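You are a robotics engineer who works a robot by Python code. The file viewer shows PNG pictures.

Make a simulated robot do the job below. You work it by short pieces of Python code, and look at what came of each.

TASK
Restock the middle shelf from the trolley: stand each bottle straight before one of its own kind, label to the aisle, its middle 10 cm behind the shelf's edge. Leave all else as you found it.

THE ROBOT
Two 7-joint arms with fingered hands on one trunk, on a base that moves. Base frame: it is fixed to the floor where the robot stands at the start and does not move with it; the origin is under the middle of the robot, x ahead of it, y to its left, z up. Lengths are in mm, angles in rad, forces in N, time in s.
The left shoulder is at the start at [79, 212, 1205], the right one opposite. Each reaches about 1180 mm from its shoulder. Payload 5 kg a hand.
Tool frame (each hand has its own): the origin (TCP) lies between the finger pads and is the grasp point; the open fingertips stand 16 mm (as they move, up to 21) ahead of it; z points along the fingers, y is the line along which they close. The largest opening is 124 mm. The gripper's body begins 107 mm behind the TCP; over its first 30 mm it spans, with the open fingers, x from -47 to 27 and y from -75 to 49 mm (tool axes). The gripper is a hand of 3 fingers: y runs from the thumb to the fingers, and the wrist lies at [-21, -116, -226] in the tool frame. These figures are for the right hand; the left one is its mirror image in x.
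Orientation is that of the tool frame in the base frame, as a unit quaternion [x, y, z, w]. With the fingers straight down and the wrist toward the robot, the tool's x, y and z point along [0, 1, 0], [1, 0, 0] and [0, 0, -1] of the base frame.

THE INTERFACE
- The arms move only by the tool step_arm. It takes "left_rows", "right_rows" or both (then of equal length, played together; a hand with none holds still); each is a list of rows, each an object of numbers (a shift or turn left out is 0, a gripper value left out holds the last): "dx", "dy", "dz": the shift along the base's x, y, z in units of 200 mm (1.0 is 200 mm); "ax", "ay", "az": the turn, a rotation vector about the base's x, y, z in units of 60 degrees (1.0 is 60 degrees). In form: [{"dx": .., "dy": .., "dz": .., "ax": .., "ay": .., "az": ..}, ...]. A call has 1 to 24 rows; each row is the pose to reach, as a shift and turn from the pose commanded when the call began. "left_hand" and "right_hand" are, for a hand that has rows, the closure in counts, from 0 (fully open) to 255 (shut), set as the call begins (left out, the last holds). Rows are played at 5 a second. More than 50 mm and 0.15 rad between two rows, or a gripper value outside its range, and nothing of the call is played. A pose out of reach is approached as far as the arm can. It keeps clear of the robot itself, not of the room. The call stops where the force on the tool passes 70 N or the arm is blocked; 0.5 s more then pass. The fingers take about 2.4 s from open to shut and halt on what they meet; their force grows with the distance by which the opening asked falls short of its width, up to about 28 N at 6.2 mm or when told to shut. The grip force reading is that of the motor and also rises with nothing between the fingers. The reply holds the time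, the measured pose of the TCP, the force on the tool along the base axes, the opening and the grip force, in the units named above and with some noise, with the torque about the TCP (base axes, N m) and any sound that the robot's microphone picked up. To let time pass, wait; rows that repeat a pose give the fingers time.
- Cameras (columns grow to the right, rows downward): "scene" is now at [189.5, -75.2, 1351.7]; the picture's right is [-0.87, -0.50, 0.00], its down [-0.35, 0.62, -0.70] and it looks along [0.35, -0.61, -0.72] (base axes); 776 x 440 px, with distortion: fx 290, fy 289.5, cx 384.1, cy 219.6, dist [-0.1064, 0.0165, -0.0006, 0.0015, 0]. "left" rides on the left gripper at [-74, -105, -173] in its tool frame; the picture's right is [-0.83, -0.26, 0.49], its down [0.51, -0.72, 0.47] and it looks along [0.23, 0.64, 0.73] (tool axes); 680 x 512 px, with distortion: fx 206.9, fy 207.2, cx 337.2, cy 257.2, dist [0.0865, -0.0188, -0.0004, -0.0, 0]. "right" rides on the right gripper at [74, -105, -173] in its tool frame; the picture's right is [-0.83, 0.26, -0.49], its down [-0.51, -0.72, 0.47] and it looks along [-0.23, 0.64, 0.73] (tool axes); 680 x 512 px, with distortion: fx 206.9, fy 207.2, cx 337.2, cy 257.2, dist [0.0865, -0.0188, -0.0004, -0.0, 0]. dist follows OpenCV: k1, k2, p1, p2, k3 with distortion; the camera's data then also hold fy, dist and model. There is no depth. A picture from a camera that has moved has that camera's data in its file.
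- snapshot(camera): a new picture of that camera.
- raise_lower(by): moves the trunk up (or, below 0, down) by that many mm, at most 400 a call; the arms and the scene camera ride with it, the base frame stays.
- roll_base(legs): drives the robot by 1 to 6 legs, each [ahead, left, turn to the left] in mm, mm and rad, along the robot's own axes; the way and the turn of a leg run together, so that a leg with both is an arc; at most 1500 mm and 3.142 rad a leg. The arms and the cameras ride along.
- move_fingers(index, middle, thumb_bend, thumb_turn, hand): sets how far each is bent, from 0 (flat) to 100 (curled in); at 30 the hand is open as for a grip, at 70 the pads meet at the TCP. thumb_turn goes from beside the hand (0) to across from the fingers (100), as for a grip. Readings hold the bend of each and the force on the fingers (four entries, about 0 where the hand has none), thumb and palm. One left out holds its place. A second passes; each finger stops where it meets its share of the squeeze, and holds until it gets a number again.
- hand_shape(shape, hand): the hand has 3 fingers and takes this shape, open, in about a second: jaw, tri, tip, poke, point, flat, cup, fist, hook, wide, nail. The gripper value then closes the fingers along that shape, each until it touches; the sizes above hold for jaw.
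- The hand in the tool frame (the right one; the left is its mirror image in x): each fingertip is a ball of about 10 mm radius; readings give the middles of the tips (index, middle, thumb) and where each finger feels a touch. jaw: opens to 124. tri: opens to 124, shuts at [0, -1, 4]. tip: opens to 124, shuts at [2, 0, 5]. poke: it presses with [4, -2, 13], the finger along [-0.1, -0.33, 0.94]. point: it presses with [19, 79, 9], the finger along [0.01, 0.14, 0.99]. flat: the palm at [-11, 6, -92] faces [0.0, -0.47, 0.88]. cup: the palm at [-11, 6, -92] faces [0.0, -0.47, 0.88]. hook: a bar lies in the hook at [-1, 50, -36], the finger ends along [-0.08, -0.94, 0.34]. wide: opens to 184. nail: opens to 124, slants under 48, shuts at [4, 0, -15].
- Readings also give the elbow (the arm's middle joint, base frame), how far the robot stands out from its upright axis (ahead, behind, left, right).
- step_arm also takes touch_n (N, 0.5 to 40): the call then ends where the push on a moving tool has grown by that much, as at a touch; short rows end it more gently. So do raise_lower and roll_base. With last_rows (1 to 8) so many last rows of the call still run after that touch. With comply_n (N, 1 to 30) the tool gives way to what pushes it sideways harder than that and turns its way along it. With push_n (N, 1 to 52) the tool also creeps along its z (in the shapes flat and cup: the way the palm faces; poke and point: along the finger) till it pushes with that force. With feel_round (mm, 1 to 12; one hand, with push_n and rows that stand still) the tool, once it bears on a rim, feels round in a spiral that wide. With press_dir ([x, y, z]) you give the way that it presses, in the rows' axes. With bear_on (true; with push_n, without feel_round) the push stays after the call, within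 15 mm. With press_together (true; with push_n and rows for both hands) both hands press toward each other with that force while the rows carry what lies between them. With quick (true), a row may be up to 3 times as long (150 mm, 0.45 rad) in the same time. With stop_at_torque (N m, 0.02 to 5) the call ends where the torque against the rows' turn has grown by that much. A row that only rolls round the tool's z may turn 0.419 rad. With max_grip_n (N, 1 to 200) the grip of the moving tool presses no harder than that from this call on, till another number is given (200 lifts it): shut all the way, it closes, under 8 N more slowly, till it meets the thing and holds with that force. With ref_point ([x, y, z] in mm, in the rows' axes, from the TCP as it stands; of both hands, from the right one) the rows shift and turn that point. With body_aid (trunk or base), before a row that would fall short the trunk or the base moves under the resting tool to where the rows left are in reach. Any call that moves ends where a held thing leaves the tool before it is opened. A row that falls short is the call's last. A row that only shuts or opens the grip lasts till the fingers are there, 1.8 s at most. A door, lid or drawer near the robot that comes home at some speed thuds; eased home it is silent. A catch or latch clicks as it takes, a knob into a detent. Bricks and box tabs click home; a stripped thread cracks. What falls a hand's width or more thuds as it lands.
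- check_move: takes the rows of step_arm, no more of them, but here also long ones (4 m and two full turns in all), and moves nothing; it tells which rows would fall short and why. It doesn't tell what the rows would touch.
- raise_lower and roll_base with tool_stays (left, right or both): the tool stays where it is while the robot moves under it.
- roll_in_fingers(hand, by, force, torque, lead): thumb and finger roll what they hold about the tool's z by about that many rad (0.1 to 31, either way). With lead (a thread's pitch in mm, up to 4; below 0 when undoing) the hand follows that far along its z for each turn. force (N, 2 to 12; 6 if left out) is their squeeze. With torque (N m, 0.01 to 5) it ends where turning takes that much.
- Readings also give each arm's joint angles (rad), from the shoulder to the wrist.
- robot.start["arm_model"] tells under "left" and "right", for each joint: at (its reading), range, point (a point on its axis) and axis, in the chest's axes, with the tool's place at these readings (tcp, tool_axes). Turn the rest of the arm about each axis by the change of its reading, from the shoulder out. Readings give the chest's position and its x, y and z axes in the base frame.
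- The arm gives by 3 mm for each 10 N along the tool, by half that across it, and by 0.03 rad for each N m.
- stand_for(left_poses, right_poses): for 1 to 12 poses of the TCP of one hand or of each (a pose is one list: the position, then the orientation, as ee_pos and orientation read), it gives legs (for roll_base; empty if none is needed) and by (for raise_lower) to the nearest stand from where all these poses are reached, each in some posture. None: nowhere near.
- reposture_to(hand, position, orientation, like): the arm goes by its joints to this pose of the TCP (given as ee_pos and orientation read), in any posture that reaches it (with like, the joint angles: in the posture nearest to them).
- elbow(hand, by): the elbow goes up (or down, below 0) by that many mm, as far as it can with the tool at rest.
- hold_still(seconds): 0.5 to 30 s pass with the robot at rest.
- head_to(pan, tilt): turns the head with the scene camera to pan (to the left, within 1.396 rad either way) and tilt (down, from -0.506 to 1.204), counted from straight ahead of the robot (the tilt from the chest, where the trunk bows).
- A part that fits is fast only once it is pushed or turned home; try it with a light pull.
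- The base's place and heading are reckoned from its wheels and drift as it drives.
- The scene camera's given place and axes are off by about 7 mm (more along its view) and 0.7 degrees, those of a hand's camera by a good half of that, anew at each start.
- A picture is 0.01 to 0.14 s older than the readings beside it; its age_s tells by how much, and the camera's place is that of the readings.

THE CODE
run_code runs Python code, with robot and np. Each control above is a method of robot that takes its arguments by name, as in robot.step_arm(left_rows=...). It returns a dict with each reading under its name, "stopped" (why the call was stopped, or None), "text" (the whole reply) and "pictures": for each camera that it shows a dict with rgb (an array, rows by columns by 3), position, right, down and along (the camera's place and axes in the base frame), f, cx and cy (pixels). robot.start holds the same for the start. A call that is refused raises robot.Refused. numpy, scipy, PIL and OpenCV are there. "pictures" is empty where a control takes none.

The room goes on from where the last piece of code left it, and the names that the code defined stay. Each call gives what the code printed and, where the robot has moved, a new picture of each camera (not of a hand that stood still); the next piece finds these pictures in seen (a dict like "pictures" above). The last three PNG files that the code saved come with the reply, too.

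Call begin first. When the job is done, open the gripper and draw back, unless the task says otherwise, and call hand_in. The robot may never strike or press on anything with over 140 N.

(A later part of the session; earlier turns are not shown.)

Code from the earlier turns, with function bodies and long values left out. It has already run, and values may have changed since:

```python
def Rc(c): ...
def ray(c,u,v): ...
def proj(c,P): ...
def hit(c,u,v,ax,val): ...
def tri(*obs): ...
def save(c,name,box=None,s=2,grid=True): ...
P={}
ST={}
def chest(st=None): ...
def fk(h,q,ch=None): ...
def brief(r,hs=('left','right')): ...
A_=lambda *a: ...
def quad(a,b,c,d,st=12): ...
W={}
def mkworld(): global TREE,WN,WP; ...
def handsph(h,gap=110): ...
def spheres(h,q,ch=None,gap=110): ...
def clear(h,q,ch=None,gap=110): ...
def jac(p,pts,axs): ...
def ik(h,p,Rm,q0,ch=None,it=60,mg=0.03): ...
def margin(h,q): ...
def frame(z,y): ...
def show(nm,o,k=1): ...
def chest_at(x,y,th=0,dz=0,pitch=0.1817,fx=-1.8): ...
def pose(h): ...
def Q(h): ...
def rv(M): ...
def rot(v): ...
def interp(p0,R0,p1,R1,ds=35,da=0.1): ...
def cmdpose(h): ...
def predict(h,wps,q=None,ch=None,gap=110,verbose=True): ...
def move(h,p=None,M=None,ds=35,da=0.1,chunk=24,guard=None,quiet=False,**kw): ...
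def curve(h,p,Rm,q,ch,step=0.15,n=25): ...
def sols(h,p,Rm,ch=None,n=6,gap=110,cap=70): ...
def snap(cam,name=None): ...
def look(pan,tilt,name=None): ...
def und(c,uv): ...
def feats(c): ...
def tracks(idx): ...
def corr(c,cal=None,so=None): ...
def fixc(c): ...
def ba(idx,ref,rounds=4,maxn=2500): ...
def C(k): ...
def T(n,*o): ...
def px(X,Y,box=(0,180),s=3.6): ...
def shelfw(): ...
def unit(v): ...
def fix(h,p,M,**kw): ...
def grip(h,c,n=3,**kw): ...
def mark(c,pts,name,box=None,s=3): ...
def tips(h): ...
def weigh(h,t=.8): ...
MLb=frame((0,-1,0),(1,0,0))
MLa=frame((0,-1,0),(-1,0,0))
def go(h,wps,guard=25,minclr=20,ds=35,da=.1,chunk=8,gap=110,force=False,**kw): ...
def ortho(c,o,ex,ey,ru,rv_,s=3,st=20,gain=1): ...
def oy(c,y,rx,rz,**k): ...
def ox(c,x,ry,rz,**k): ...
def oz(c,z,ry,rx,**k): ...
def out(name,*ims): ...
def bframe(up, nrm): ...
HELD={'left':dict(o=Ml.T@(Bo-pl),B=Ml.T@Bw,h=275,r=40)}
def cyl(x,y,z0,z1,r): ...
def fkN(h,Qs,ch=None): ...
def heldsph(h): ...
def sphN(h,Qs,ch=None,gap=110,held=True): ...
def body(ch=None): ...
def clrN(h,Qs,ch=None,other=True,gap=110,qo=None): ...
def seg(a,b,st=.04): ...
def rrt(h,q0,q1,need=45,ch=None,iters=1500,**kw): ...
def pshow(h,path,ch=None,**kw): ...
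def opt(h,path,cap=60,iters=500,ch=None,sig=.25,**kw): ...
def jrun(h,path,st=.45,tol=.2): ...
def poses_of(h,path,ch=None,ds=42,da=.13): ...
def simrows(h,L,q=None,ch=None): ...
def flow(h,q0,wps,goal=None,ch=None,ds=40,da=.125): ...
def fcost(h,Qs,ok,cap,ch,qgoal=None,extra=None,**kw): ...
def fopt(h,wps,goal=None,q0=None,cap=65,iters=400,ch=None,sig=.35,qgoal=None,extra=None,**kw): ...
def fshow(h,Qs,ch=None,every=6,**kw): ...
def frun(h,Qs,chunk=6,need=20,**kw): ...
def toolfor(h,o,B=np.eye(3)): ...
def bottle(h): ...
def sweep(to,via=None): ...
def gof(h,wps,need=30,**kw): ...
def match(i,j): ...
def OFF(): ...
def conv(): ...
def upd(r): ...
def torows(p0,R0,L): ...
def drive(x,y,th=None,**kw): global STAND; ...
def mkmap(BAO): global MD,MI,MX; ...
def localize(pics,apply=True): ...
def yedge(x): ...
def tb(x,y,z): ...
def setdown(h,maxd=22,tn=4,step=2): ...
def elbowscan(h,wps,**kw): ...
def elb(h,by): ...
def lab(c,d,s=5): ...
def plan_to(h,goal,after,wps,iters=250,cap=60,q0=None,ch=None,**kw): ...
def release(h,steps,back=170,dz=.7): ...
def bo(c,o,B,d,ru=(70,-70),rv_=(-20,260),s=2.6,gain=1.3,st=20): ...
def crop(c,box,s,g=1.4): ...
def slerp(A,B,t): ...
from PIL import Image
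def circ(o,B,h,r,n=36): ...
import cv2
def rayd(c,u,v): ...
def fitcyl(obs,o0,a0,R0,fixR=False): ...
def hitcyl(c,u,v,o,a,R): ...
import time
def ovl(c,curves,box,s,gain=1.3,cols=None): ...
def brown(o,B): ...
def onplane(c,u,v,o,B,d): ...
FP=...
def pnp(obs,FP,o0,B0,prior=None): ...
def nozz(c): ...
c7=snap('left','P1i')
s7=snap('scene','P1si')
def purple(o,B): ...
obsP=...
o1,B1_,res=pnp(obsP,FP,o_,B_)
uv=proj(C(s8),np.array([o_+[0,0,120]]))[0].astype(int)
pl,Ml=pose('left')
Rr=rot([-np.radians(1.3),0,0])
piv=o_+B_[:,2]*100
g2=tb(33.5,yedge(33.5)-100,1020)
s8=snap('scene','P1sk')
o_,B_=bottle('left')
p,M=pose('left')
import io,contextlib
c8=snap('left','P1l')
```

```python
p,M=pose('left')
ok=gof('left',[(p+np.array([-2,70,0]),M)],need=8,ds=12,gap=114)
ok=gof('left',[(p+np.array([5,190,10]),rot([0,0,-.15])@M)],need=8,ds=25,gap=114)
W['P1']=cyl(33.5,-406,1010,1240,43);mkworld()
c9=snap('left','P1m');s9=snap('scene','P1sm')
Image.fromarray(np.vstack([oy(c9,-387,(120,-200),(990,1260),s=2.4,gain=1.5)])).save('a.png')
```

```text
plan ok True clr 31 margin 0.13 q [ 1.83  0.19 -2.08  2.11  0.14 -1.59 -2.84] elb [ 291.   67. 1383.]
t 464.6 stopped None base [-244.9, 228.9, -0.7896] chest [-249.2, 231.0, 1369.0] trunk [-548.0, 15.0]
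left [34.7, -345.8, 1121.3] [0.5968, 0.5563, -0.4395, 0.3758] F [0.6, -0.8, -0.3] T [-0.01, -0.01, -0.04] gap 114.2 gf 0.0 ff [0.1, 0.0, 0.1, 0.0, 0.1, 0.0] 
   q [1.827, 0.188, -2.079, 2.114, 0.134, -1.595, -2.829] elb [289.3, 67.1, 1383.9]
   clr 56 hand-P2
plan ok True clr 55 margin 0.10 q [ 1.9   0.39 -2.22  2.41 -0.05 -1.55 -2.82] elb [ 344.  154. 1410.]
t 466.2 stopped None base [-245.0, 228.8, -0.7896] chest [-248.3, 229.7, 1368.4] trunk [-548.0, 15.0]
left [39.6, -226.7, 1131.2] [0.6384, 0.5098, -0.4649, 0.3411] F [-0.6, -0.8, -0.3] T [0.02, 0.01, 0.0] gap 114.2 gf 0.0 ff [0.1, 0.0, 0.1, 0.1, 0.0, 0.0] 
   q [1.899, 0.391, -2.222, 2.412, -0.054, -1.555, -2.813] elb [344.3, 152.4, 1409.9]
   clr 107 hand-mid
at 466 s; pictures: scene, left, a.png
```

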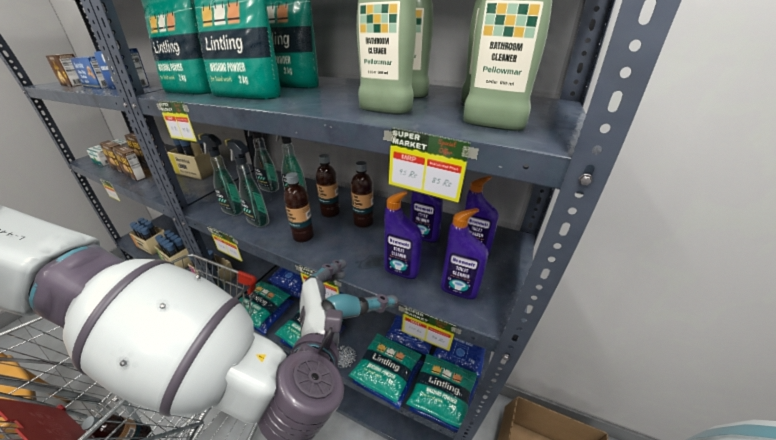

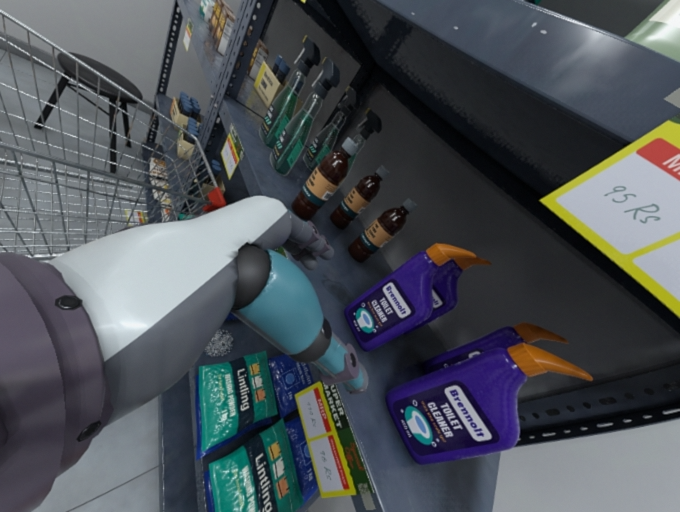

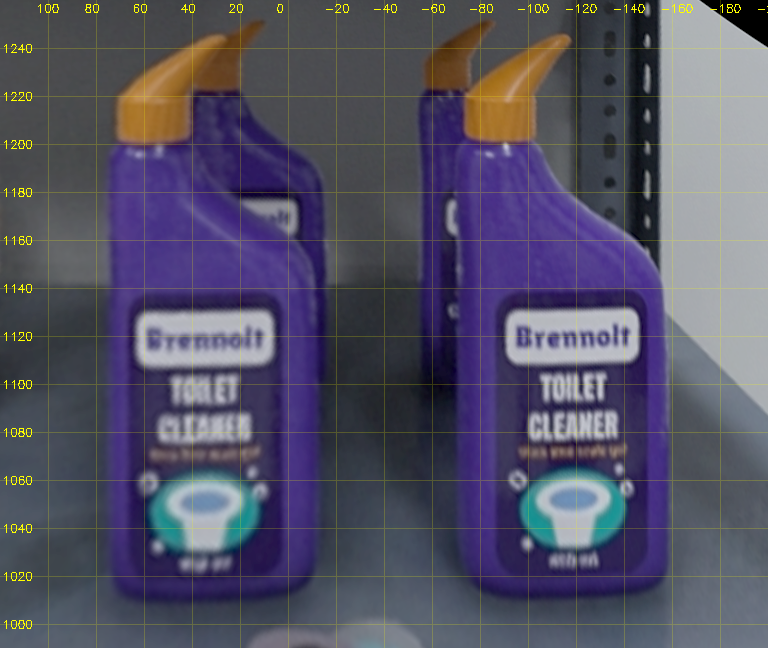

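```python
p,M=pose('left')
print(sweep((127.7,217.1,-.795)))
with contextlib.redirect_stdout(io.StringIO()): grip('left',45,n=1)
drive(127.7,217.1)
look(-0.3,0.6); lb=snap('scene','L2b')
look(0.1,0.65); la=snap('scene','L2a')
localize([la,lb])
print(pose('left')[0],ST['robot x, y, heading'])
look(0.6,1.0); sb=snap('scene','B2s1')
```

```text
sweep clr left,right,body [100.  72.  80.]
72.00188279655237
t 470.1 stopped None base [127.0, 213.3, -0.7886] chest [124.4, 216.7, 1368.1] trunk [-548.0, 15.0]
loc [ 8.3 -1.  30.6] was [10.5  0.9 30.4] inl 694 of 979 med 0.22
[ 413.3 -241.  1131.2] [129.8, 215.3, -0.7894]
at 474 s; pictures: scene, right, left
```

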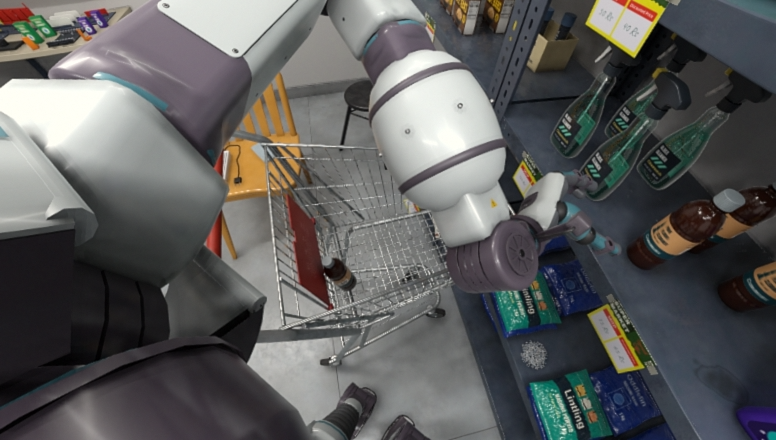

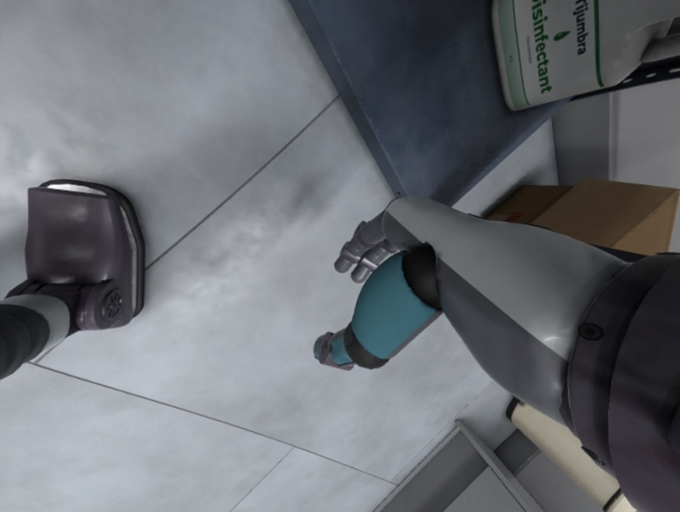

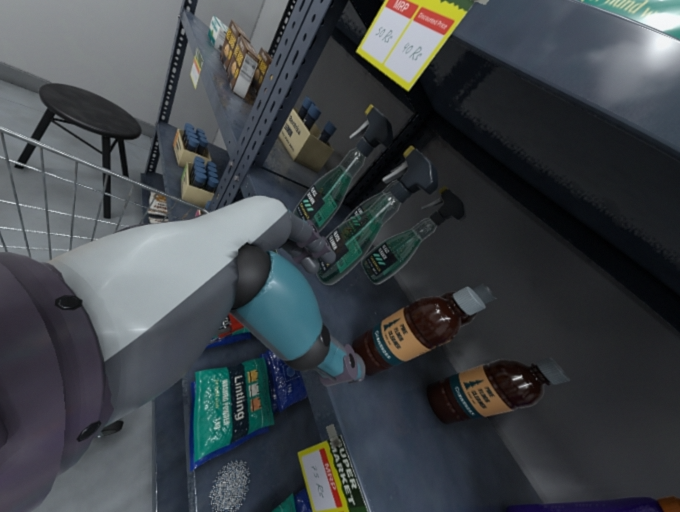

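```python
o2=np.array([605,215,561.]); B2_=bframe(np.array([606.6,243.8,764])-o2,(1,.2,0))
ims=[]
for k,box in [('P1a',(260,200,400,340)),('P1e',(200,130,340,270)),('P1d',(80,70,300,290)),('B1h1',(470,372,610,512))]:
    s_=480/(box[2]-box[0])
    ims.append(cv2.resize(ovl(P[k],brown(o2,B2_),box,s_,gain=1.6),(480,480)))
for k,box in [('B2s1',(310,245,370,305)),('B1s1',(290,250,350,310))]:
    ims.append(cv2.resize(ovl(P[k],brown(o2,B2_),box,8,gain=1.6),(480,480)))
Image.fromarray(np.vstack([np.hstack(ims[:3]),np.hstack(ims[3:])])).save('a.png')
fl=W['flap'];print(fl.min(0),fl.max(0))
near=fl[(abs(fl[:,0]-605)<15)];print(near[::4].round())
rr=W['rear'];near=rr[(abs(rr[:,0]-605)<8)];print(near[::4].round())
nn=W['near'];near=nn[(abs(nn[:,1]-150)<8)];print(near[::4].round())
```

```text
[481. 260. 684.] [798. 320. 885.]
[[598. 270. 684.]
 [598. 274. 707.]
 [598. 278. 729.]
 [598. 282. 751.]
 [598. 286. 774.]
 [609. 289. 785.]
 [619. 291. 796.]
 [597. 293. 818.]
 [608. 296. 829.]
 [618. 299. 840.]
 [597. 301. 863.]
 [607. 304. 874.]
 [617. 307. 885.]]
[[609. 341. 965.]
 [610. 336. 942.]
 [611. 331. 920.]
 [612. 326. 897.]
 [602. 318. 863.]
 [605. 308. 818.]
 [607. 298. 773.]
 [609. 293. 751.]
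 [610. 288. 728.]
 [611. 283. 706.]
 [612. 278. 683.]
 [605. 267. 638.]
 [607. 260. 604.]
 [609. 255. 582.]
 [610. 250. 559.]]
[[423. 150. 926.]
 [427. 157. 887.]
 [430. 155. 867.]
 [433. 153. 846.]
 [438. 150. 815.]
 [440. 157. 786.]
 [444. 154. 765.]
 [447. 152. 744.]
 [452. 148. 713.]
 [455. 146. 693.]
 [458. 143. 672.]
 [460. 157. 641.]
 [464. 155. 620.]
 [467. 152. 599.]
 [469. 157. 577.]
 [473. 154. 556.]]
at 474 s; pictures: a.png
```

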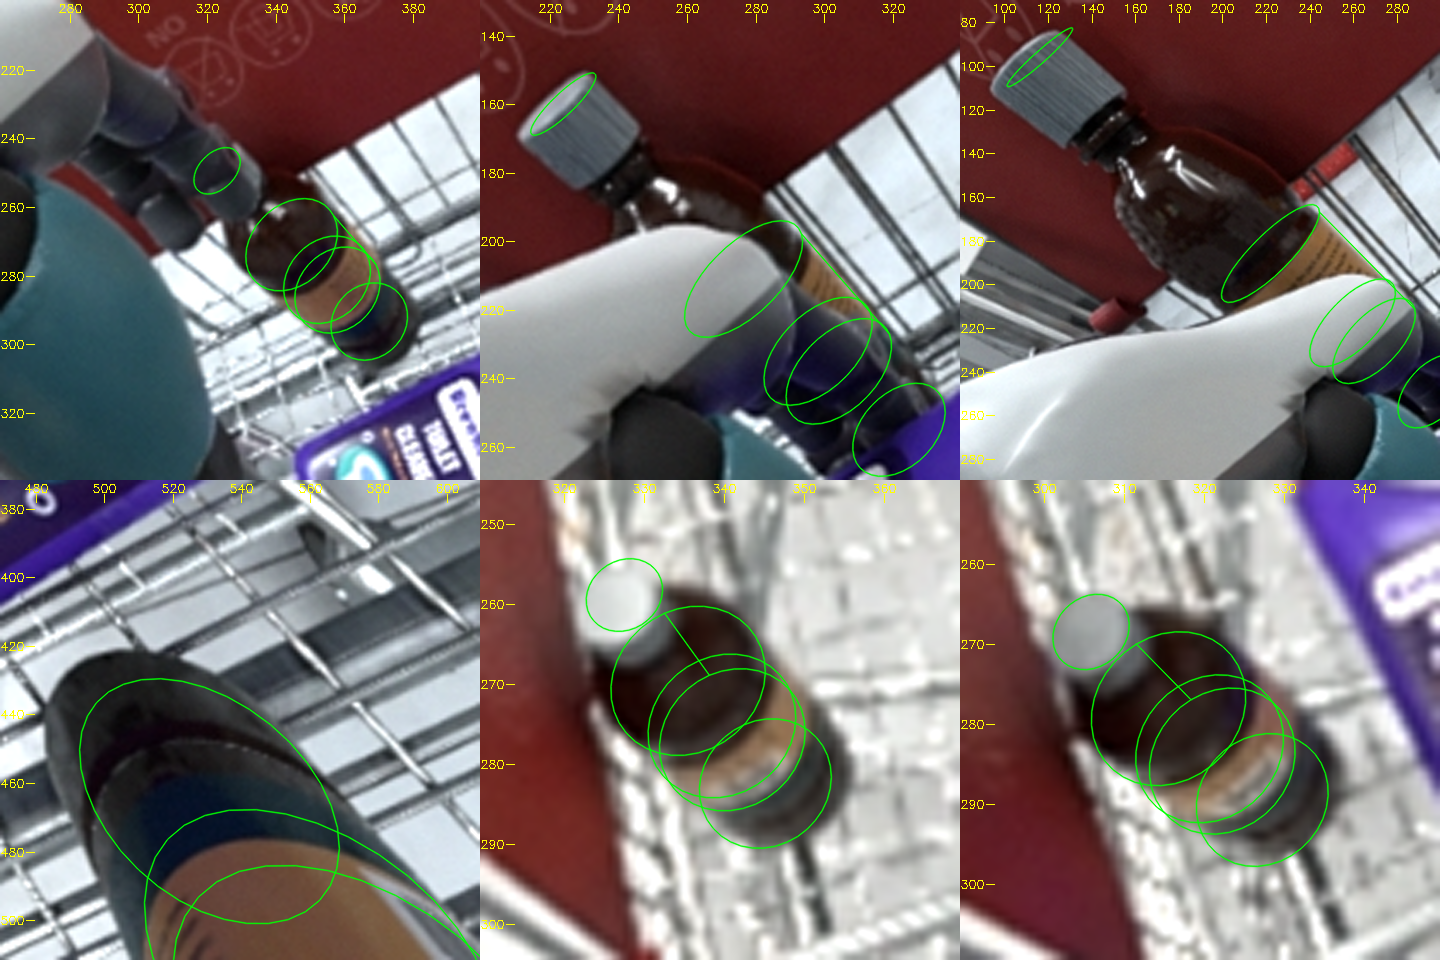

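```python
o2=np.array([605,210,560.]); up2=unit(np.array([605.5,243,764])-o2)
WB2=W.pop('B2'); mkworld()
def sidegrip(o,up,az,rel,h,kind):
    # az: where the hand's back points; rel: pitch against the bottle's normal plane
    B=bframe(up,(np.cos(az),np.sin(az),0))
    M=B@rot([rel,0,0])@(MLa if kind=='a' else MLb)
    return o+up*h,M
p_,M_=sidegrip(o2,up2,-np.pi/2,.5,105,'a');print(p_,M_)
t0=time.time()
for kind in 'ab':
  for az in (-100,-75,-50):
    for rel in (15,30,45):
        p_,M_=sidegrip(o2,up2,np.radians(az),np.radians(rel),110,kind)
        S=sols('left',p_,M_,n=10,gap=90)
        show(f'{kind} {az} {rel}',S,2)
print(time.time()-t0)
```

```text
[605.254 226.767 663.652] [[ 0.002  1.    -0.002]
 [ 0.613  0.     0.79 ]
 [ 0.79  -0.002 -0.613]]
a -100 15 clr -51 fore-near (hand -30 cam-near) q [-0.08  0.   -0.19  1.65 -1.29 -1.62  0.5 ] elb [221. 412. 894.]
a -100 15 clr -51 fore-near (hand -30 cam-near) q [-0.08  0.03 -0.22  1.65  1.89  1.66 -2.63] elb [233. 419. 894.]
a -100 30 clr -47 fore-near (hand -28 cam-near) q [-0.15  0.04 -0.17  1.81 -1.08 -1.54  0.56] elb [212. 449. 902.]
a -100 30 clr -47 fore-near (hand -28 cam-near) q [ 1.3   0.54 -2.41  1.81 -2.37  1.84 -1.  ] elb [ 708.  245. 1156.]
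a -100 45 clr -49 fore-near (hand -18 cam-near) q [-0.23  0.07 -0.11  1.95 -0.86 -1.41  0.63] elb [198. 484. 913.]
a -100 45 clr -49 fore-near (hand -18 cam-near) q [-0.22  0.13 -0.15  1.95  2.31  1.46 -2.47] elb [221. 500. 914.]
a -75 15 clr 21 fore-near (hand 13 hand-flap) q [ 1.3   0.47 -2.35  1.5  -1.86  1.83 -1.15] elb [ 695.  213. 1149.]
a -75 15 clr 21 fore-near (hand 13 hand-flap) q [ 1.28  0.48 -2.32  1.5   1.26 -1.85  1.99] elb [ 695.  220. 1145.]
a -75 30 clr 26 fore-near (hand 11 hand-flap) q [ 1.31  0.61 -2.27  1.69  1.1  -1.76  2.17] elb [ 719.  272. 1167.]
a -75 30 clr 26 fore-near (hand 11 hand-flap) q [ 1.3   0.62 -2.26  1.69 -2.05  1.76 -0.98] elb [ 719.  274. 1166.]
a -75 45 clr 29 fore-near (hand 10 hand-rear) q [ 1.28  0.75 -2.2   1.85  0.88 -1.69  2.32] elb [ 730.  337. 1177.]
a -75 45 clr 29 fore-near (hand 10 hand-rear) q [ 1.26  0.76 -2.17  1.85 -2.28  1.7  -0.83] elb [ 728.  344. 1172.]
a -50 15 clr 124 fore-near (hand -4 hand-rear) q [ 1.31  0.53 -2.31  1.33 -1.52  1.74 -1.19] elb [ 707.  237. 1159.]
a -50 15 clr 124 fore-near (hand -4 hand-rear) q [ 1.32  0.52 -2.34  1.33  1.65 -1.72  1.95] elb [ 707.  230. 1163.]
a -50 30 clr 114 fore-rear (hand -5 hand-rear) q [ 1.32  0.67 -2.22  1.55  1.44 -1.65  2.19] elb [ 728.  294. 1181.]
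a -50 30 clr 117 fore-near (hand -5 hand-rear) q [ 1.33  0.66 -2.24  1.54 -1.69  1.64 -0.95] elb [ 729.  290. 1184.]
a -50 45 clr 81 fore-rear (hand -5 hand-rear) q [ 1.32  0.79 -2.17  1.73  1.24 -1.56  2.42] elb [ 738.  346. 1196.]
a -50 45 clr 81 fore-rear (hand -5 hand-rear) q [ 1.32  0.78 -2.18  1.73 -1.9   1.56 -0.72] elb [ 738.  345. 1196.]
b -100 15 clr 115 fore-far (hand 13 hand-flap) q [ 1.21  0.48 -2.24  1.14 -1.14  1.67  1.67] elb [ 684.  229. 1121.]
b -100 15 clr 115 fore-far (hand 13 hand-flap) q [ 1.22  0.48 -2.27  1.14  2.02 -1.66 -1.47] elb [ 684.  225. 1124.]
b -100 30 clr 108 fore-rear (hand 13 hand-flap) q [ 1.24  0.64 -2.13  1.34 -1.26  1.53  1.61] elb [ 713.  288. 1150.]
b -100 30 clr 95 upper-handle (hand 13 hand-flap) q [ 1.2   0.65 -2.06  1.34  1.83 -1.57 -1.52] elb [ 710.  300. 1141.]
b -100 45 clr 79 fore-rear (hand 12 hand-rear) q [ 1.25  0.78 -2.07  1.51  1.8  -1.37 -1.63] elb [ 730.  348. 1176.]
b -100 45 clr 85 fore-rear (hand 12 hand-rear) q [ 1.29  0.76 -2.13  1.51 -1.31  1.34  1.5 ] elb [ 733.  339. 1184.]
b -75 15 clr 20 fore-far (hand 22 hand-rear) q [ 1.18  0.54 -2.21  0.95  2.34 -1.68 -1.52] elb [ 689.  261. 1115.]
b -75 15 clr 20 fore-far (hand 22 hand-rear) q [ 1.19  0.53 -2.25  0.95 -0.77  1.66  1.61] elb [ 689.  256. 1118.]
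b -75 30 clr 31 fore-far (hand 22 hand-rear) q [ 1.21  0.71 -2.1   1.2   2.21 -1.47 -1.55] elb [ 718.  324. 1152.]
b -75 30 clr 31 fore-far (hand 22 hand-rear) q [ 1.06  0.75 -1.81  1.2  -1.11  1.58  1.66] elb [ 701.  361. 1120.]
b -75 45 clr 45 fore-far (hand 22 hand-rear) q [ 1.29  0.83 -2.14  1.4  -0.96  1.23  1.49] elb [ 736.  371. 1193.]
b -75 45 clr 44 fore-rear (hand 22 hand-rear) q [ 1.27  0.84 -2.11  1.4   2.17 -1.24 -1.65] elb [ 734.  376. 1189.]
b -50 15 clr -41 fore-far (hand 0 hand-rear) q [ 1.12  0.61 -2.21  0.82 -0.43  1.68  1.6 ] elb [ 689.  301. 1105.]
b -50 15 clr -41 fore-far (hand 0 hand-rear) q [ 1.04  0.65 -2.    0.82  2.55 -1.71 -1.48] elb [ 683.  324. 1092.]
b -50 30 clr -24 fore-far (hand 1 hand-rear) q [ 1.08  0.82 -1.92  1.11  2.44 -1.45 -1.51] elb [ 708.  389. 1136.]
b -50 30 clr -24 fore-far (hand 1 hand-rear) q [ 1.2   0.78 -2.16  1.11 -0.53  1.39  1.55] elb [ 721.  359. 1156.]
b -50 45 clr 1 fore-far (hand 1 hand-rear) q [ 1.3   0.9  -2.24  1.33 -0.54  1.11  1.42] elb [ 738.  402. 1205.]
b -50 45 clr -5 fore-rear (hand 1 hand-rear) q [ 1.26  0.92 -2.17  1.33  2.55 -1.12 -1.69] elb [ 734.  412. 1198.]
14.118551015853882
at 474 s; pictures: none, as the robot has not moved
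```

```python
pG,MG=sidegrip(o2,up2,np.radians(-88),np.radians(27),112,'b')
W['B2']=cyl(605,225,560,770,45);mkworld()
pre=pG-MG[:,2]*130+np.array([0,0,20.])
res=ik('left',pre,MG,np.array([1.3,.7,-2.1,1.4,2.0,-1.55,-1.55]));print(res)
Qs=plan_to('left',[(pre,MG)],[],[np.array([1.85,.8,-2.1,2.2,.9,-1.5,-2.2]),np.array([1.7,.8,-2.1,1.9,1.7,-1.55,-1.6]),res[0]],iters=150,gap=103)
```

```text
(array([ 1.358,  0.595, -2.055,  1.296,  2.128, -1.666, -1.396]), True)
t 15 cost 6.4 ok True
0 clr 100 [ 1.9   0.39 -2.22  2.41 -0.05 -1.56 -2.81] tcp [ 412. -240. 1131.] elb [ 717.  137. 1409.]
4 clr 71 [ 1.85  0.54 -2.05  2.3   0.28 -1.44 -2.64] tcp [ 519. -256. 1114.] elb [ 743.  198. 1388.]
8 clr 75 [ 1.8   0.67 -1.91  2.2   0.59 -1.34 -2.49] tcp [ 612. -245. 1103.] elb [ 760.  258. 1372.]
12 clr 101 [ 1.74  0.75 -1.81  2.11  0.94 -1.28 -2.36] tcp [ 652. -205. 1053.] elb [ 765.  293. 1350.]
16 clr 100 [ 1.67  0.8  -1.74  2.02  1.29 -1.26 -2.23] tcp [ 653. -159. 1007.] elb [ 766.  320. 1329.]
20 clr 112 [ 1.6   0.82 -1.7   1.91  1.58 -1.27 -2.07] tcp [ 645. -115.  963.] elb [ 765.  332. 1306.]
24 clr 87 [ 1.51  0.76 -1.78  1.73  1.74 -1.4  -1.87] tcp [643. -40. 868.] elb [ 756.  306. 1267.]
28 clr 75 [ 1.42  0.69 -1.87  1.54  1.89 -1.54 -1.65] tcp [628.  41. 804.] elb [ 743.  284. 1225.]
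32 clr 66 [ 1.32  0.62 -1.95  1.33  2.05 -1.69 -1.42] tcp [609. 114. 770.] elb [ 724.  266. 1181.]
33 clr 61 [ 1.31  0.61 -1.96  1.3   2.07 -1.71 -1.37] tcp [610. 123. 768.] elb [ 721.  264. 1176.]
min clr 61 at 33 minmargin 0.10 maxstep 0.09
at 474 s; pictures: none, as the robot has not moved
```

```python
ok=frun('left',Qs,need=25,gap=103)
cA=snap('left','B2a'); sA=snap('scene','B2sa')
B2_=bframe(up2,(1,0,0))
uv=proj(C(cA),np.array([o2+up2*100]))[0].astype(int)
Image.fromarray(ovl(cA,brown(o2,B2_),(uv[0]-80,uv[1]-80,uv[0]+80,uv[1]+80),6,gain=1.6)).save('a.png')
```

```text
t 483.4 stopped None base [129.8, 215.3, -0.7894] chest [125.6, 214.9, 1369.6] trunk [-548.0, 15.0]
left [609.2, 122.4, 767.0] [0.6396, -0.6203, -0.3308, -0.311] F [-0.3, 0.8, 0.0] T [-0.02, -0.04, -0.02] gap 101.2 gf 0.0 ff [0.1, 0.0, 0.0, 0.0, 0.0, 0.1] 
   q [1.3, 0.616, -1.95, 1.299, 2.063, -1.716, -1.367] elb [722.2, 266.6, 1173.1]
   clr [59.] dq [-0.01  0.    0.01  0.   -0.01 -0.01  0.  ]
at 483 s; pictures: scene, left, a.png
```

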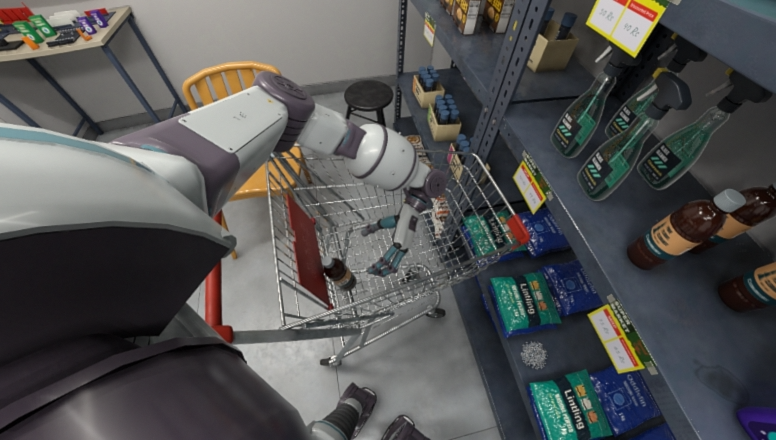

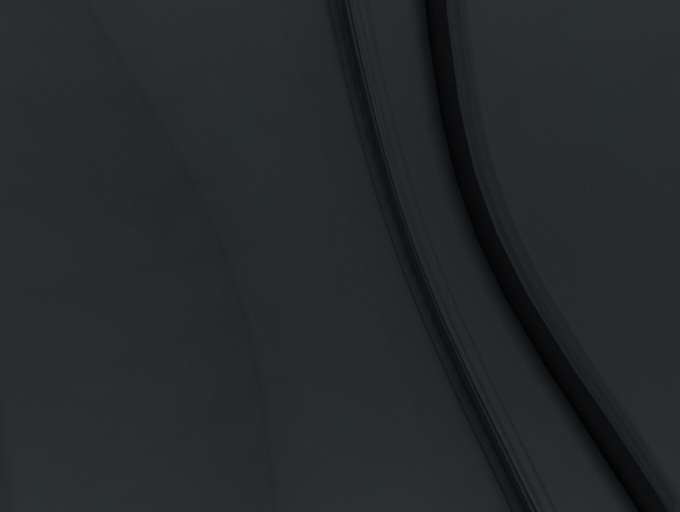

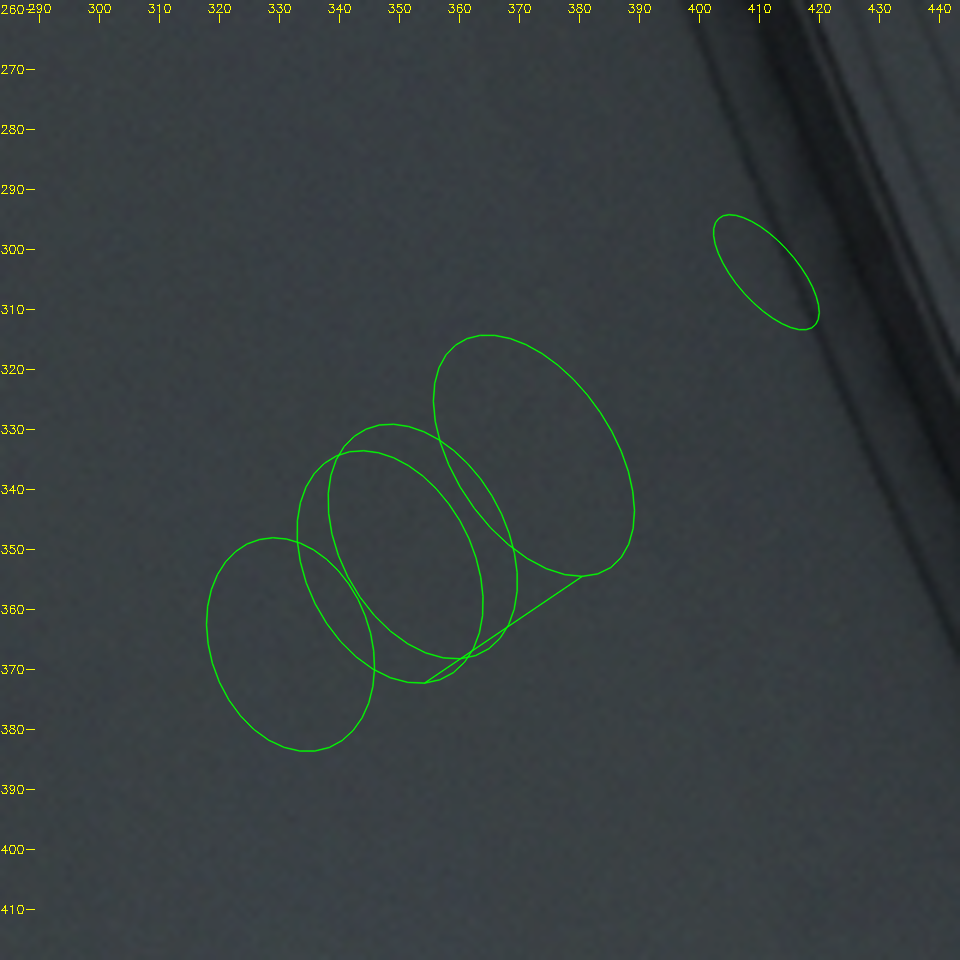

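```python
r0=fk('left',Q('left'));print([np.shape(x) for x in r0])
def camfore(q,ch=None):
    r_=fk('left',q) if ch is None else fk('left',q,ch)
    p_,M_,pts=r_[0],r_[1],np.array(r_[2])
    cam=p_+M_@np.array([-74,-105,-173.]); wr=p_+M_@np.array([21,-116,-226.]); el=pts[3]
    d=unit(el-wr); t=max(0,(cam-wr)@d); return np.linalg.norm(cam-wr-t*d),t
print(camfore(Q('left')), ST['left_elbow'], np.array(r0[2]).round())
for rel in (27,35,42,50):
    for az in (-88,):
        p_,M_=sidegrip(o2,up2,np.radians(az),np.radians(rel),112,'b')
        for back in (0,120):
            q,okk=ik('left',p_-M_[:,2]*back,M_,Q('left'))
            print(rel,back,q.round(2),okk,np.round(camfore(q)),clear('left',q,gap=100))
print('purple place',camfore(np.array([1.806, 0.25, -2.082, 2.265, 0.031, -1.752, -2.813])))
```

```text
[(3,), (3, 3), (7, 3), (7, 3)]
(np.float64(32.04997779926261), np.float64(104.5357197347009)) [722.2, 266.6, 1173.1] [[ 231.  291. 1366.]
 [ 290.  349. 1366.]
 [ 423.  332. 1314.]
 [ 722.  266. 1174.]
 [ 749.  161. 1076.]
 [ 732.  -68.  882.]
 [ 697.  -33.  857.]]
27 0 [ 1.16  0.67 -2.    1.24  1.97 -1.59 -1.5 ] True [50. 97.] (np.float64(5.198110042008459), 'hand-B2')
27 120 [ 1.27  0.6  -1.96  1.25  2.05 -1.69 -1.4 ] True [ 36. 103.] (np.float64(49.45520944846323), 'hand-B2')
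35 0 [ 1.18  0.75 -1.98  1.34  1.94 -1.49 -1.54] True [60. 91.] (np.float64(3.214572185070196), 'hand-B2')
35 120 [ 1.3   0.71 -1.93  1.4   2.01 -1.6  -1.43] True [46. 99.] (np.float64(39.6664693138586), 'hand-B2')
42 0 [ 1.18  0.81 -1.95  1.43  1.91 -1.41 -1.59] True [69. 85.] (np.float64(-4.371378466580335), 'hand-B2')
42 120 [ 1.32  0.8  -1.92  1.53  1.97 -1.51 -1.46] True [55. 95.] (np.float64(31.974135737364115), 'hand-B2')
50 0 [ 1.18  0.88 -1.93  1.51  1.88 -1.31 -1.65] True [78. 76.] (np.float64(-14.377485521330595), 'hand-B2')
50 120 [ 1.33  0.9  -1.9   1.65  1.93 -1.42 -1.51] True [65. 88.] (np.float64(26.546806307220322), 'hand-B2')
purple place (np.float64(108.51789834426191), np.float64(13.361033794309217))
at 483 s; pictures: none, as the robot has not moved
```

```python
def browncloud(o,up):
    B=bframe(up,(1,0,0));pts=[]
    for h,r_ in [(h,32.5) for h in range(0,151,10)]+[(160,28),(170,20),(180,15),(190,15),(203,15),(203,7)]:
        pts+=list(circ(o,B,h,r_,16)[:-1])
    return np.array(pts)
W['B2']=browncloud(o2,up2);mkworld()
pG,MG=sidegrip(o2,up2,np.radians(-88),np.radians(46),112,'b')
for back in (0,40,80,120):
    q,okk=ik('left',pG-np.array([0,back*.85,-back*.4]),MG,Q('left'))
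    print(back,q.round(2),okk,np.round(camfore(q)),clear('left',q,gap=100))
pre=pG+np.array([0,-100,50.])
ok=gof('left',[(pre,MG)],need=15,ds=15,gap=101)
print(camfore(Q('left')))
cA=snap('left','B2a'); sA=snap('scene','B2sa')
uv=proj(C(cA),np.array([o2+up2*100]))[0].astype(int)
Image.fromarray(ovl(cA,brown(o2,B2_),(uv[0]-80,uv[1]-80,uv[0]+80,uv[1]+80),6,gain=1.6)).save('a.png')
```

```text
0 [ 1.18  0.85 -1.94  1.47  1.89 -1.36 -1.61] True [74. 81.] (np.float64(16.638853830067816), 'hand-B2')
40 [ 1.21  0.81 -1.93  1.46  1.91 -1.39 -1.58] True [70. 84.] (np.float64(23.798131505804754), 'hand-B2')
80 [ 1.24  0.77 -1.91  1.45  1.93 -1.42 -1.55] True [67. 87.] (np.float64(45.337225521779175), 'hand-B2')
120 [ 1.26  0.73 -1.9   1.43  1.96 -1.45 -1.53] True [63. 89.] (np.float64(65.13102060254239), 'hand-near')
plan ok True clr 65 margin 0.29 q [ 1.26  0.74 -1.9   1.44  1.95 -1.45 -1.53] elb [ 731.  325. 1178.]
t 484.7 stopped None base [129.8, 215.3, -0.7894] chest [125.4, 216.0, 1368.6] trunk [-548.0, 15.0]
left [604.0, 128.4, 719.3] [0.6842, -0.6655, -0.2171, -0.2047] F [-0.7, 0.4, -0.1] T [0.01, -0.03, 0.0] gap 101.2 gf 0.1 ff [0.0, 0.0, 0.0, 0.0, 0.1, 0.0] 
   q [1.264, 0.74, -1.895, 1.442, 1.953, -1.45, -1.531] elb [728.2, 323.7, 1176.8]
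   clr 61 hand-near
(np.float64(62.970524044225314), np.float64(89.38519937337908))
at 485 s; pictures: scene, left, a.png
```

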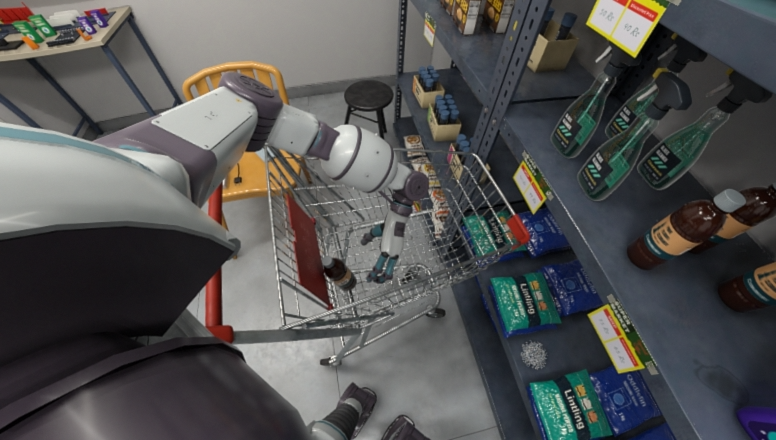

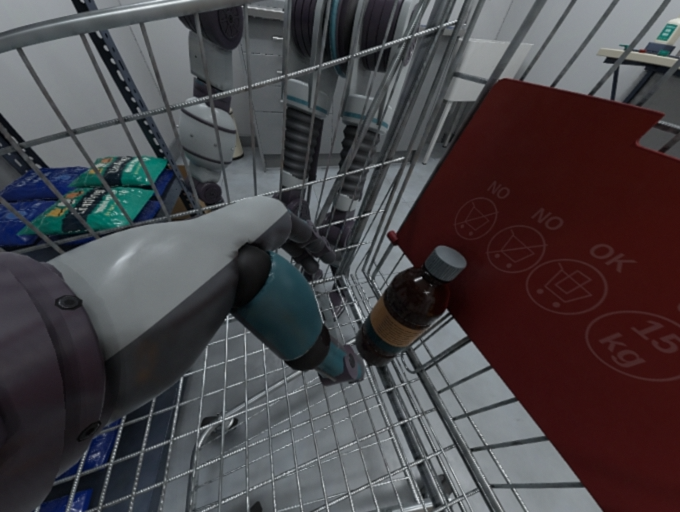

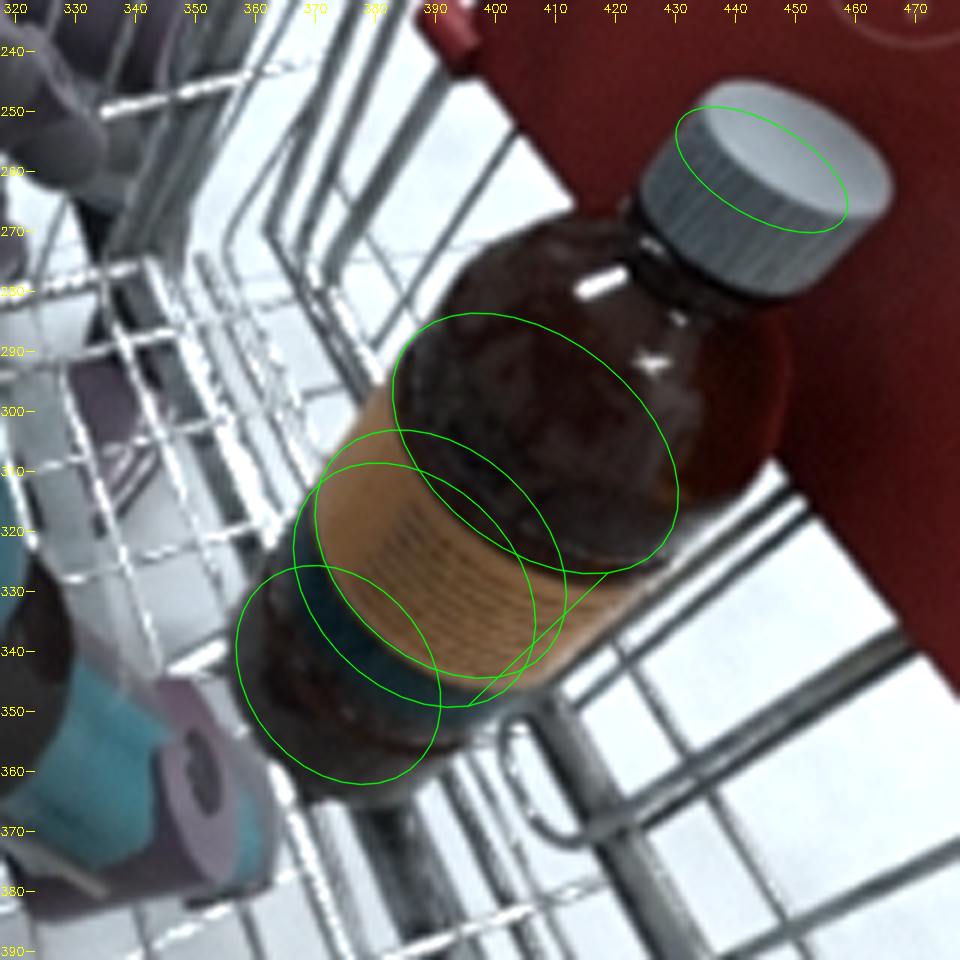

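```python
pG2=pG+np.array([1,0,0.])
ok=gof('left',[(pG2+np.array([0,-50,25.]),MG)],need=15,ds=15,gap=101)
fix('left',pG2+np.array([0,-50,25.]),MG)
r=move('left',pG2,MG,ds=5,touch_n=2.5)
cA=snap('left','B2b'); sA=snap('scene','B2sb')
Image.fromarray(ovl(cA,brown(o2,B2_),(250,170,450,370),5,gain=1.6)).save('a.png')
Image.fromarray(ovl(sA,brown(o2,B2_),(305,220,395,310),10,gain=1.4)).save('b.png')
print([(B2_.T@(t-o2)).round(1) for t in tips('left')])
```

```text
plan ok True clr 33 margin 0.56 q [ 1.22  0.8  -1.92  1.46  1.92 -1.41 -1.57] elb [ 730.  357. 1173.]
t 485.9 stopped None base [129.8, 215.3, -0.7894] chest [125.4, 215.8, 1368.6] trunk [-548.0, 15.0]
left [604.8, 178.0, 696.7] [0.6842, -0.6655, -0.2171, -0.2047] F [-1.2, -0.2, -0.5] T [-0.02, 0.0, 0.04] gap 101.2 gf 0.0 ff [0.1, 0.0, 0.0, 0.0, 0.0, 0.0] 
   q [1.225, 0.798, -1.92, 1.466, 1.922, -1.405, -1.571] elb [728.0, 358.0, 1173.4]
   clr 37 hand-B2
t 489.3 stopped None base [129.8, 215.3, -0.7894] chest [125.1, 215.8, 1368.9] trunk [-548.0, 15.0]
left [606.0, 229.5, 669.8] [0.6874, -0.6618, -0.2192, -0.2037] F [0.5, 0.6, -0.3] T [-0.01, 0.01, 0.0] gap 101.2 gf 0.0 ff [0.0, 0.0, 0.0, 0.0, 0.0, 0.0] 
   q [1.182, 0.846, -1.944, 1.463, 1.899, -1.356, -1.621] elb [726.9, 385.6, 1170.2]
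   clr 21 hand-B2
[array([ -9.4, -60.4, 113.8]), array([  8.6, -60.6,  96.9]), array([ -6.8,  62.6, 109.5])]
at 489 s; pictures: scene, left, a.png, b.png
```

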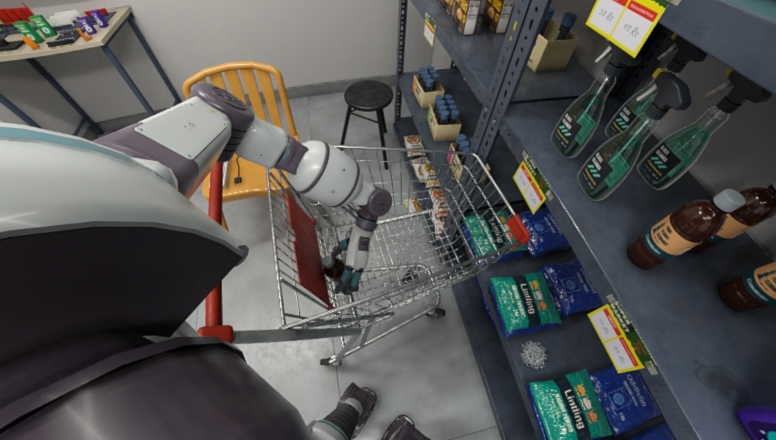

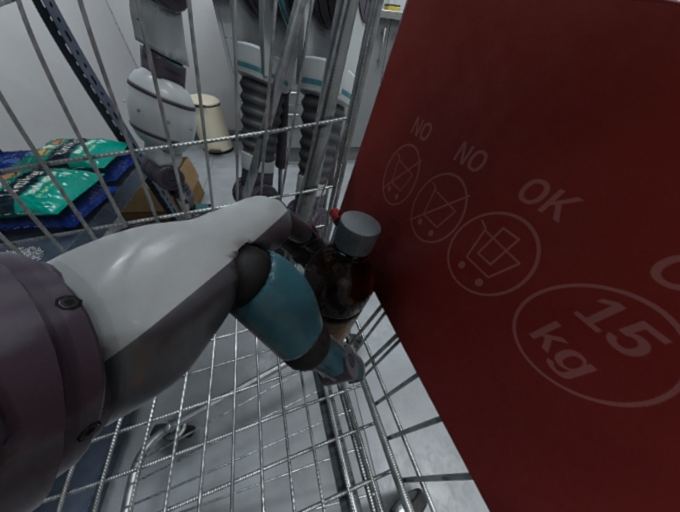

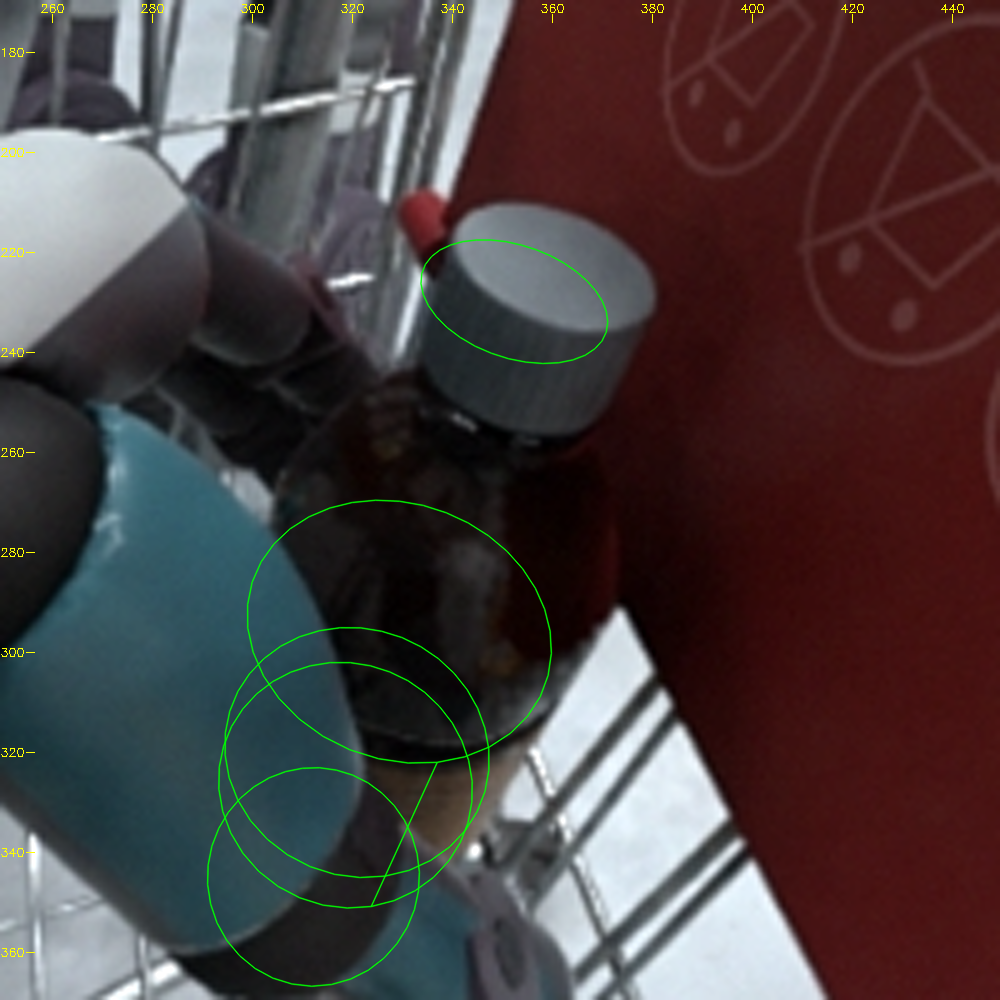

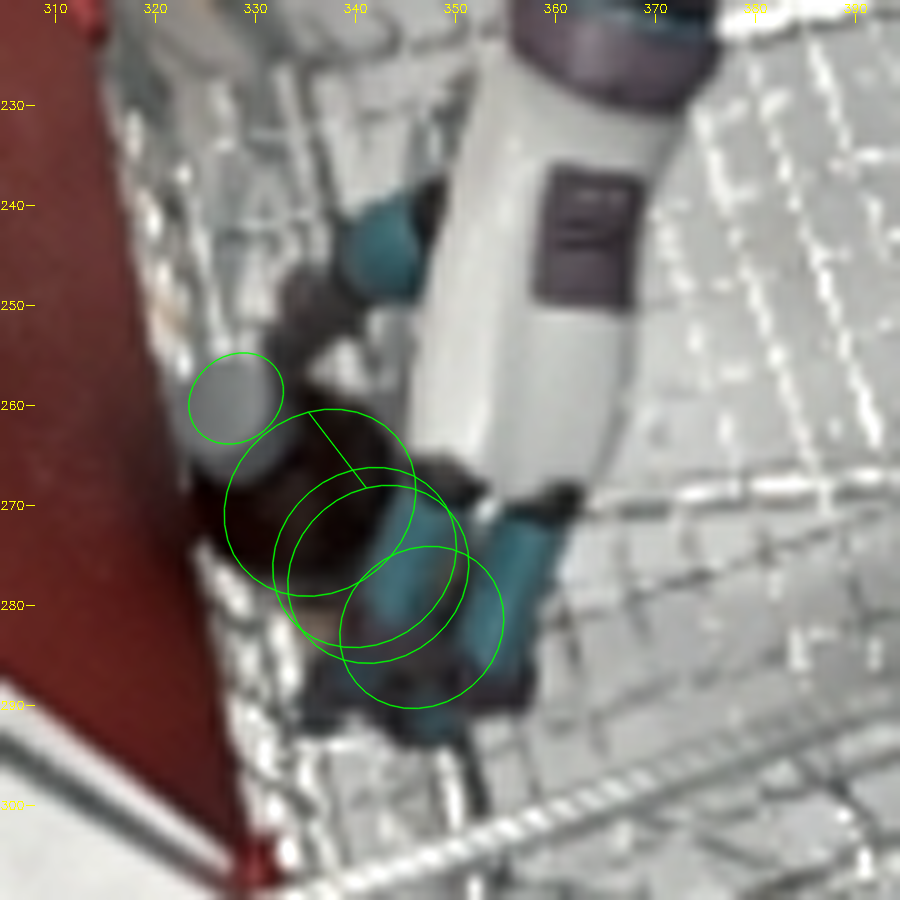

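```python
p,M=pose('left')
move('left',p+np.array([0,1.5,0]),MG,ds=2,quiet=True)
grip('left',255,n=8)
print(ST['left_touch'])
W.pop('B2');mkworld()
pl,Ml=pose('left')
o2b=np.array([605.5,210.5,560]);up2b=unit(np.array([606,246,767])-o2b)
HELD['left']=dict(o=Ml.T@(o2b-pl),B=Ml.T@bframe(up2b,(np.cos(1.4),np.sin(1.4),0)),h=206,r=32)
move('left',pl+np.array([0,-8,20]),Ml,ds=5,quiet=True)
w=weigh('left',.5)
move('left',pl+np.array([5,-70,70]),Ml,ds=12,quiet=True)
w=weigh('left',.5);print(w['left_touch'],w['left_fingertips'])
cA=snap('left','B2c'); sA=snap('scene','B2sc')
Image.fromarray(ovl(cA,brown(*bottle('left')),(250,170,450,370),5,gain=1.6)).save('a.png')
```

```text
t 493.7 stopped None base [129.8, 215.2, -0.7894] chest [125.0, 215.8, 1368.9] trunk [-548.0, 15.0]
left [606.5, 231.0, 668.0] [0.6872, -0.6626, -0.2181, -0.2027] F [-1.5, -0.8, 0.3] T [0.0, 0.0, -0.03] gap 53.3 gf 27.9 ff [16.1, 9.9, 0.0, 0.0, 25.1, 0.1] 
   q [1.18, 0.85, -1.944, 1.466, 1.897, -1.354, -1.625] elb [724.9, 387.6, 1170.5]
   tips [[-7.8, 35.8, 5.4], [15.6, 39.5, 4.5], [0.0, -36.5, 3.0]]
["left joints allow a turn about the tool's z of: [1.745, -4.014]"]
[[-7.2, 30.3, 3.9], [14.7, 32.6, 4.8], [1.2, -30.5, 3.0]]
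left F [1.2, -0.2, -5.5] T [0.03, 0.01, -0.01] gap 52.3 ff [15.5, 9.2, 0.1, 0.0, 25.6, 0.0] [607.0, 223.6, 686.4]
left F [0.2, 0.2, -4.7] T [0.03, 0.01, 0.0] gap 52.5 ff [15.5, 9.2, 0.0, 0.1, 25.5, 0.1] [612.6, 160.6, 736.8]
[[-6.0, 29.8, 2.9], [15.1, 32.3, 6.7], [1.3, -30.1, 2.4]] [[-7.8, 35.8, 5.4], [15.6, 39.5, 4.5], [0.5, -36.5, 2.7]]
at 498 s; pictures: scene, left, a.png
```

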